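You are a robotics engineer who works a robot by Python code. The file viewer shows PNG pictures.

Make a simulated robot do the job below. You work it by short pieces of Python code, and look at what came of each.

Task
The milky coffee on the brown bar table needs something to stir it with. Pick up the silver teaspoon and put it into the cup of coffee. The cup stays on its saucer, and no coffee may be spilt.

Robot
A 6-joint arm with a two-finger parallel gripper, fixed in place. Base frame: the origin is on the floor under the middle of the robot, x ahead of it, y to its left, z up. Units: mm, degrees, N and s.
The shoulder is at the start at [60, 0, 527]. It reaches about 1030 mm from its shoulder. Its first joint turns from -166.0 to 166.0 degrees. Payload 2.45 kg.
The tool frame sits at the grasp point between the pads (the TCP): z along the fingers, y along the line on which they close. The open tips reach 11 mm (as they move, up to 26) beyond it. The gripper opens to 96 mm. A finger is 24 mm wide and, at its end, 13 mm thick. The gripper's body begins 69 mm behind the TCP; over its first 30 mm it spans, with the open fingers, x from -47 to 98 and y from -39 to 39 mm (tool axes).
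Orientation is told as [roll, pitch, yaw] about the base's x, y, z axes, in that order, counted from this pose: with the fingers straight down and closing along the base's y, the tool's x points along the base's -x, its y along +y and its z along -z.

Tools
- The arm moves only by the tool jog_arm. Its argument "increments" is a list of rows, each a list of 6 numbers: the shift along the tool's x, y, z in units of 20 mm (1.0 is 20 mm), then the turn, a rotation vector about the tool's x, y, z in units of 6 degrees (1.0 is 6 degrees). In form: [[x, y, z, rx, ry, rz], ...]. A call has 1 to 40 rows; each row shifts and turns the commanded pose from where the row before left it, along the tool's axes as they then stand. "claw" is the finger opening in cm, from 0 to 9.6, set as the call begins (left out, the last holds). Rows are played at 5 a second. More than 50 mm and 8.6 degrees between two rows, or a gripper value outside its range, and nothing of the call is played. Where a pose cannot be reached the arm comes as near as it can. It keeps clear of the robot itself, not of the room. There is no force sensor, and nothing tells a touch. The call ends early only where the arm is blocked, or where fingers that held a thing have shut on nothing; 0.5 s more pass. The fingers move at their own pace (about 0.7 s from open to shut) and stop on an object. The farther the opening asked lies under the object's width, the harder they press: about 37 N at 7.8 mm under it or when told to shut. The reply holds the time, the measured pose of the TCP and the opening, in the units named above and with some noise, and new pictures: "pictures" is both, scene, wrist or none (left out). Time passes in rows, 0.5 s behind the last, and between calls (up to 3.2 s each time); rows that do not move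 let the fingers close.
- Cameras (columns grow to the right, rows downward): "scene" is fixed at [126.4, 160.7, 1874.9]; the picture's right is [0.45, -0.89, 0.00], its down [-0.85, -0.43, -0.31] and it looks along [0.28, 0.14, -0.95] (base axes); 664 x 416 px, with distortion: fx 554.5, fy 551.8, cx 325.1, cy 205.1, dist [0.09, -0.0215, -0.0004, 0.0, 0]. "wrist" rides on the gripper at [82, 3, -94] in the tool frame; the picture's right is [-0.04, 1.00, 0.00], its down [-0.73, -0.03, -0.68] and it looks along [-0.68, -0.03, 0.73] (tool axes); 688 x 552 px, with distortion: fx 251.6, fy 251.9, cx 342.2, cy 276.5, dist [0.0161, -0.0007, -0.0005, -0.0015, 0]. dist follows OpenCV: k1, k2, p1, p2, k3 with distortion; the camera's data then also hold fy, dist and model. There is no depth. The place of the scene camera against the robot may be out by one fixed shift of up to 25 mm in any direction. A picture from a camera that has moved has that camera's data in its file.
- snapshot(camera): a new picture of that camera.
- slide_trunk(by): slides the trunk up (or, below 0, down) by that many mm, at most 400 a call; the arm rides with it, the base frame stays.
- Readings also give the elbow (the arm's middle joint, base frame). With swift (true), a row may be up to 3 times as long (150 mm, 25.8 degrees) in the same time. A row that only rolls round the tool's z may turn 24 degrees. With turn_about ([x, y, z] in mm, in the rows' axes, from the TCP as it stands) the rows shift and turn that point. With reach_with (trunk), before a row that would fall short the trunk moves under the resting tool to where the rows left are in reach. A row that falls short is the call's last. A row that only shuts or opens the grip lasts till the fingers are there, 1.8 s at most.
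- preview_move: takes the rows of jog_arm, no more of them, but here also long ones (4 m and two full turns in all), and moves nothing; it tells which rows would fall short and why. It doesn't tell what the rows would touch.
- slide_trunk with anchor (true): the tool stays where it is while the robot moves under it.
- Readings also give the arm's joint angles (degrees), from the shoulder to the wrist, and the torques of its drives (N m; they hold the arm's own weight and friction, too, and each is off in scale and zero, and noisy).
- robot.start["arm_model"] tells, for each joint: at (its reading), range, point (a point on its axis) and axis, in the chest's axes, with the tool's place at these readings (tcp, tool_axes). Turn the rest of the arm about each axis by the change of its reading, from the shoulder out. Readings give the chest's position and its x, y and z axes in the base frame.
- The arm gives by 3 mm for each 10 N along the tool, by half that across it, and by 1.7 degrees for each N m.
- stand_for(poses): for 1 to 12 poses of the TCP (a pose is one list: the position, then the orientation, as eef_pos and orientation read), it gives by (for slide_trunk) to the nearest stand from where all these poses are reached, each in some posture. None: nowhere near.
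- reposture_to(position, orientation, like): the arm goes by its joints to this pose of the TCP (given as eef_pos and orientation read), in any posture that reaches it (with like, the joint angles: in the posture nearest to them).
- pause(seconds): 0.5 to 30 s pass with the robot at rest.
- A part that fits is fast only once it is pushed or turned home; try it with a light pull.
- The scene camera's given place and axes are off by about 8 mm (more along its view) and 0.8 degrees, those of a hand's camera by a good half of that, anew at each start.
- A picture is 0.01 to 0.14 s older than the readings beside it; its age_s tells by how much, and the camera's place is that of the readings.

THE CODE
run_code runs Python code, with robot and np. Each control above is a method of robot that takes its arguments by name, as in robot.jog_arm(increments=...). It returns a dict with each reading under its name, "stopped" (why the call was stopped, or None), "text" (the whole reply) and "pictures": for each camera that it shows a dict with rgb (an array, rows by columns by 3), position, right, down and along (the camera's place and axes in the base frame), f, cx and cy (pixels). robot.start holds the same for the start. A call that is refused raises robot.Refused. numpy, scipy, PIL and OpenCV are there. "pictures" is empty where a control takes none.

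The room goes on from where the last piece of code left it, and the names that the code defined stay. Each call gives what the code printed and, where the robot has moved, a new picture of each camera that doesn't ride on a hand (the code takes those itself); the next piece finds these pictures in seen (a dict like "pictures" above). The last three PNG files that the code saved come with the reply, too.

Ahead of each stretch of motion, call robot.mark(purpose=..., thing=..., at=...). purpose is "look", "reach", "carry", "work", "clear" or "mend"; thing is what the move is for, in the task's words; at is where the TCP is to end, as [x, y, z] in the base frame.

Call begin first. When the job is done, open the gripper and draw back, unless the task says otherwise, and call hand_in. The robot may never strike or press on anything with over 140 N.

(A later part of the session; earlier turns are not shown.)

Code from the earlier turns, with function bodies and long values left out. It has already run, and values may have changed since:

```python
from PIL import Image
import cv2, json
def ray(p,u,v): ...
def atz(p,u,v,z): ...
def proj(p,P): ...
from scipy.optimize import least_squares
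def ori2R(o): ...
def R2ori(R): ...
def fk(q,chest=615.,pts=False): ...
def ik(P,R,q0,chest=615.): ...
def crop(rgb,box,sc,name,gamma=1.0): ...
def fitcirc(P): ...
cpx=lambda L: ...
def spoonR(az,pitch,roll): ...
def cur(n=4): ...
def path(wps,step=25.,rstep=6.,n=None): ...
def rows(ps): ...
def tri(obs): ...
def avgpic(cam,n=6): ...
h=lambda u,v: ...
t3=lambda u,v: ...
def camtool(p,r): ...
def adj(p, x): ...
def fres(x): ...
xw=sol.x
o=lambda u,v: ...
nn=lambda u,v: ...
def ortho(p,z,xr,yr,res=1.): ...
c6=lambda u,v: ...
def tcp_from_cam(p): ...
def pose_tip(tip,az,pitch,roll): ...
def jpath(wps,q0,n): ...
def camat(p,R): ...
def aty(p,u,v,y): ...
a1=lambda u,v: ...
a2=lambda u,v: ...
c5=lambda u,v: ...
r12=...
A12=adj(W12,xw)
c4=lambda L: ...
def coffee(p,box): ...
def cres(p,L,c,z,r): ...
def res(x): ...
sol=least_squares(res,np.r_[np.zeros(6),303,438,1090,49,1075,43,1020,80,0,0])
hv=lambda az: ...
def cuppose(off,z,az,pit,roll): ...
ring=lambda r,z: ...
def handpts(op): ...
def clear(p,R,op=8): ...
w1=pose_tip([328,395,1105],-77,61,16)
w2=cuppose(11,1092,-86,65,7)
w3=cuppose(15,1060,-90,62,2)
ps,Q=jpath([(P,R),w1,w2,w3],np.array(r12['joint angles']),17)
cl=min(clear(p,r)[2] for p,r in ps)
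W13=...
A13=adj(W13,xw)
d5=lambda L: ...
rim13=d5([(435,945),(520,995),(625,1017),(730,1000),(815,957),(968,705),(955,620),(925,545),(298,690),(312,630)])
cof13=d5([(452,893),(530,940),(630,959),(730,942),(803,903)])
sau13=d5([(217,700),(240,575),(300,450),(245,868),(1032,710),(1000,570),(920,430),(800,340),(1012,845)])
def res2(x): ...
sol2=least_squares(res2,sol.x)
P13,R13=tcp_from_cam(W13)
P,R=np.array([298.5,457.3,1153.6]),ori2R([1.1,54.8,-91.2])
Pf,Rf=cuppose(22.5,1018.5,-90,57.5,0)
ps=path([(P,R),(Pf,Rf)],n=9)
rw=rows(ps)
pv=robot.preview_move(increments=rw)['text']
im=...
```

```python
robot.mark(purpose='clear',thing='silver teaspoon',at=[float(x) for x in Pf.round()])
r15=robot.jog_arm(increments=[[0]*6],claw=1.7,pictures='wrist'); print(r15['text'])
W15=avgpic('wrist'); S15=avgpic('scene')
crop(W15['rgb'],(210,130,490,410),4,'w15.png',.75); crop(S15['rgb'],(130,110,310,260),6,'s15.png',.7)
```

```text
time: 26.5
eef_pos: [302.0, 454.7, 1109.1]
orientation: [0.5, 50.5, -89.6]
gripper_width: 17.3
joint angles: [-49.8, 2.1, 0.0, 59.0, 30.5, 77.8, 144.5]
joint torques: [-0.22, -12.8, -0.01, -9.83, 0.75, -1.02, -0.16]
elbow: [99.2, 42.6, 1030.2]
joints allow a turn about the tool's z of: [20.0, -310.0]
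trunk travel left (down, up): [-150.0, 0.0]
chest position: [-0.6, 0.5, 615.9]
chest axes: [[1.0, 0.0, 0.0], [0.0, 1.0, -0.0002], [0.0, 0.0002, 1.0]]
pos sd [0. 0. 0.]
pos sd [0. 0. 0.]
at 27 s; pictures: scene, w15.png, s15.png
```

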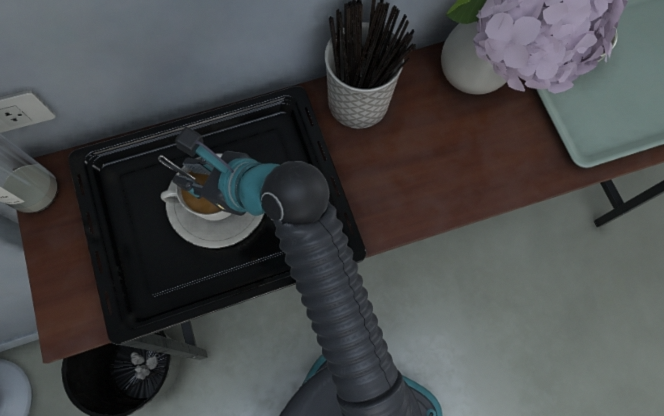

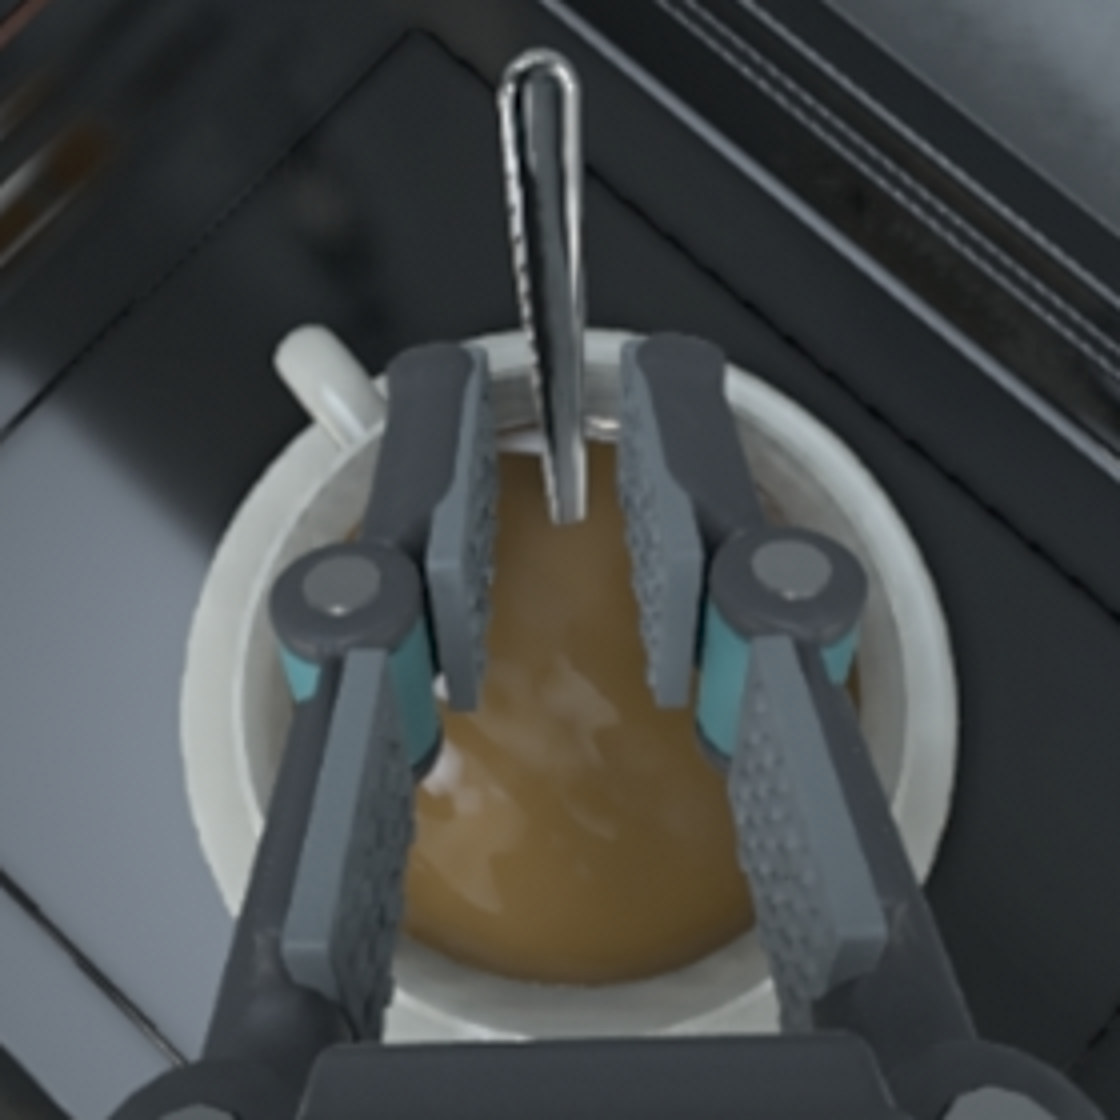

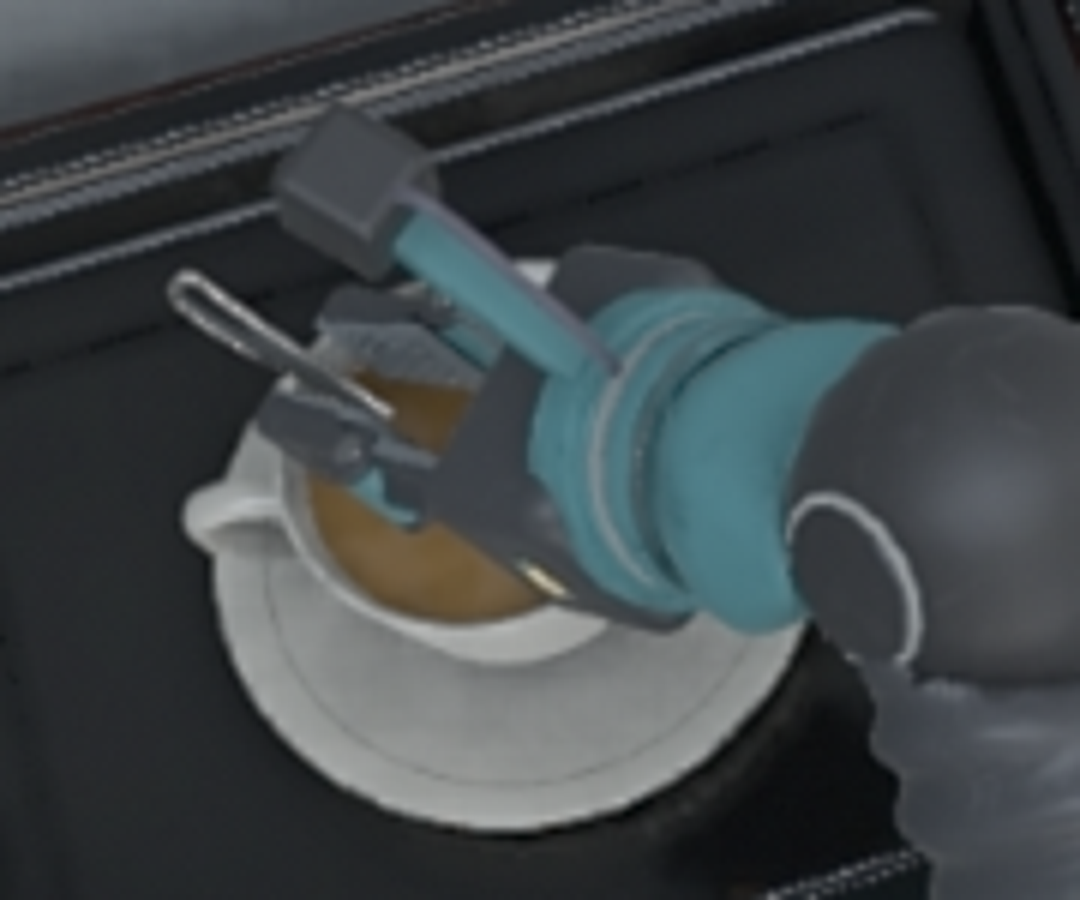

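```python
P,R=np.array([301.7,455.8,1109.2]),ori2R([0.45,50.6,-89.65])
Pb=P+[0,-30,42]; Pe,Re=np.array([310,330,1205.]),ori2R([8,52,-86])
ps=path([(P,R),(Pb,R),(Pe,Re)],n=11); rw=rows(ps)
pv=robot.preview_move(increments=rw)['text']; print(pv,[clear(p,r,17)[0] for p,r in ps])
if pv.startswith('every row'):
    robot.mark(purpose='clear',thing='silver teaspoon',at=[310,330,1205])
    ra=robot.jog_arm(increments=rw[:4])
    if ra['stopped'] is None:
        r16=robot.jog_arm(increments=rw[4:],claw=9.6); print(r16['text'])
    else: print(ra['text'])
    W16=avgpic('wrist'); S16=avgpic('scene')
    crop(W16['rgb'],(190,20,490,320),4,'w16.png',.75); crop(S16['rgb'],(130,110,310,280),6,'s16.png',.7)
```

```text
every row is in reach [np.float64(8.0), np.float64(13.6), np.float64(22.6), np.float64(34.8), np.float64(45.9), np.float64(54.4), np.float64(63.1), np.float64(72.5), np.float64(82.3), np.float64(91.6), np.float64(99.3), np.float64(104.2)]
time: 30.0
eef_pos: [311.6, 327.9, 1205.5]
orientation: [8.1, 52.2, -85.9]
gripper_width: 96.1
joint angles: [-33.4, 1.1, 0.0, 41.5, 38.0, 96.1, 142.1]
joint torques: [-0.34, -10.02, 0.03, -6.75, 0.69, -1.15, -0.21]
elbow: [99.4, 25.0, 1031.1]
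joints allow a turn about the tool's z of: [30.0, -310.0]
trunk travel left (down, up): [-150.0, 0.0]
chest position: [-0.6, 0.5, 615.8]
chest axes: [[1.0, 0.0, 0.0], [0.0, 1.0, -0.0001], [0.0, 0.0001, 1.0]]
pos sd [0. 0. 0.]
pos sd [0. 0. 0.]
at 30 s; pictures: scene, w16.png, s16.png
```

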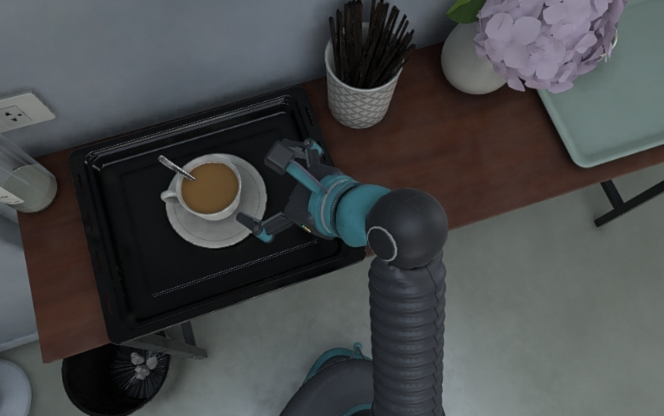

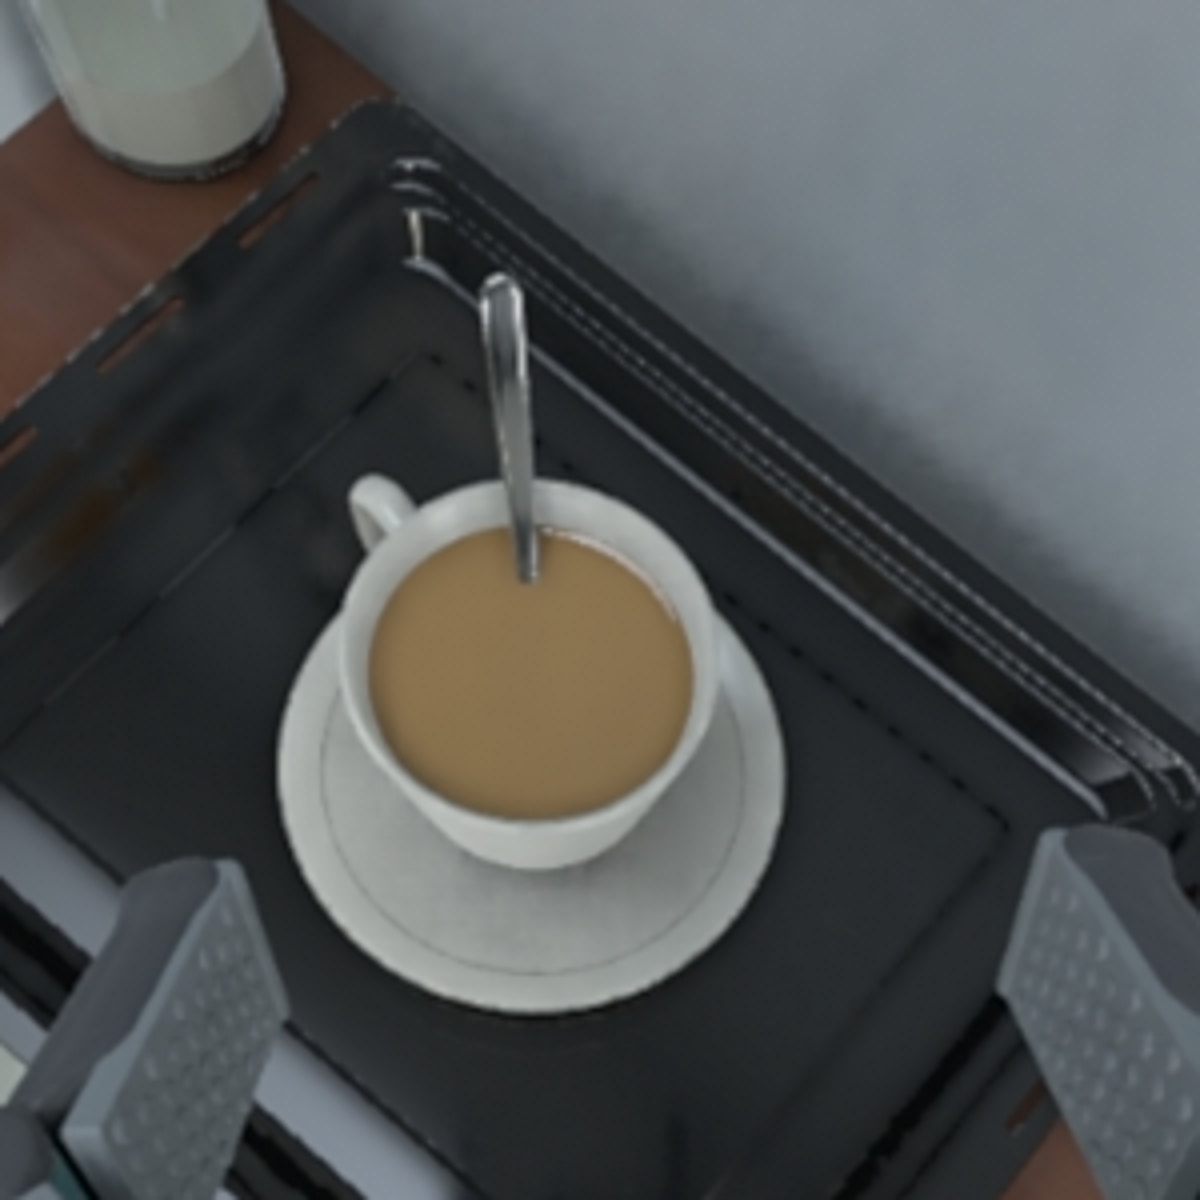

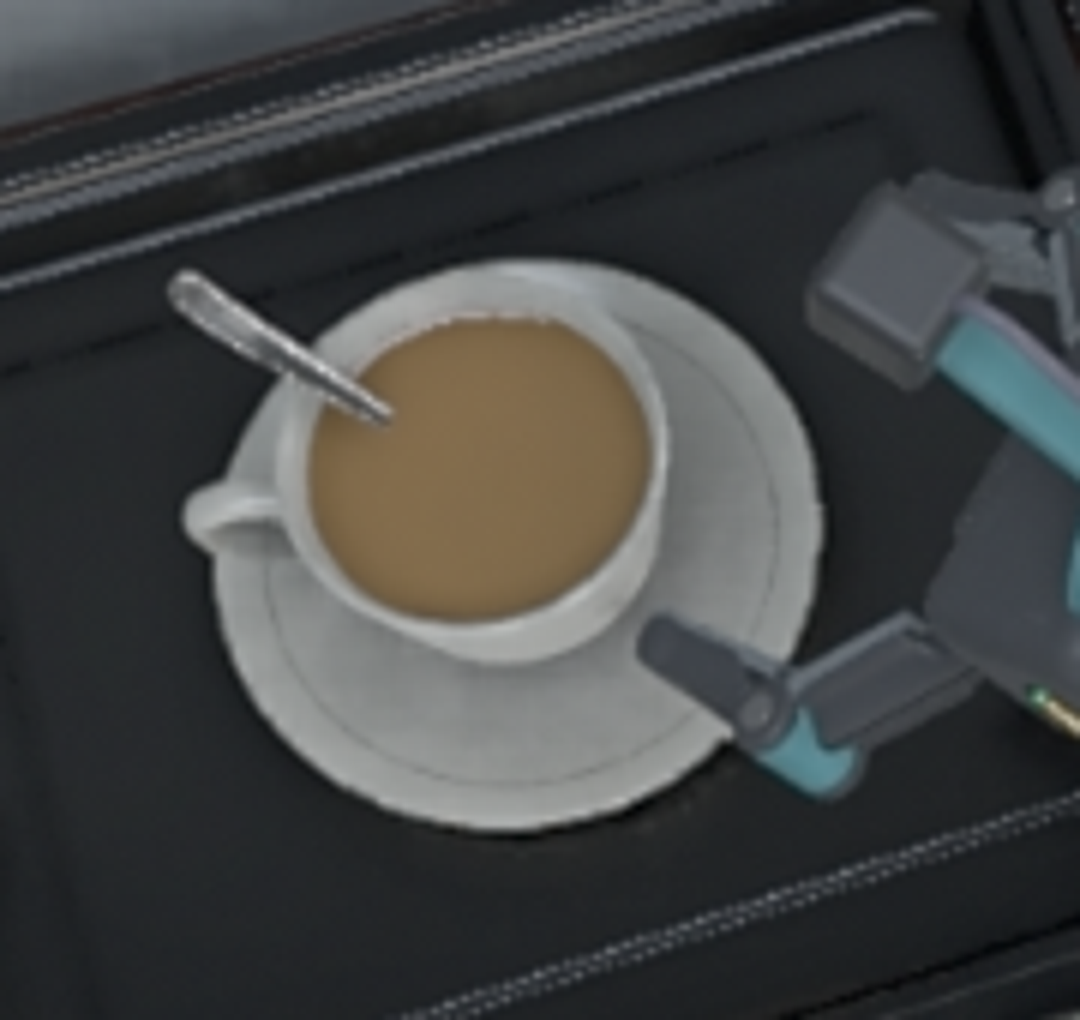

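Request:
hand_in()

```text
Handed in.
```

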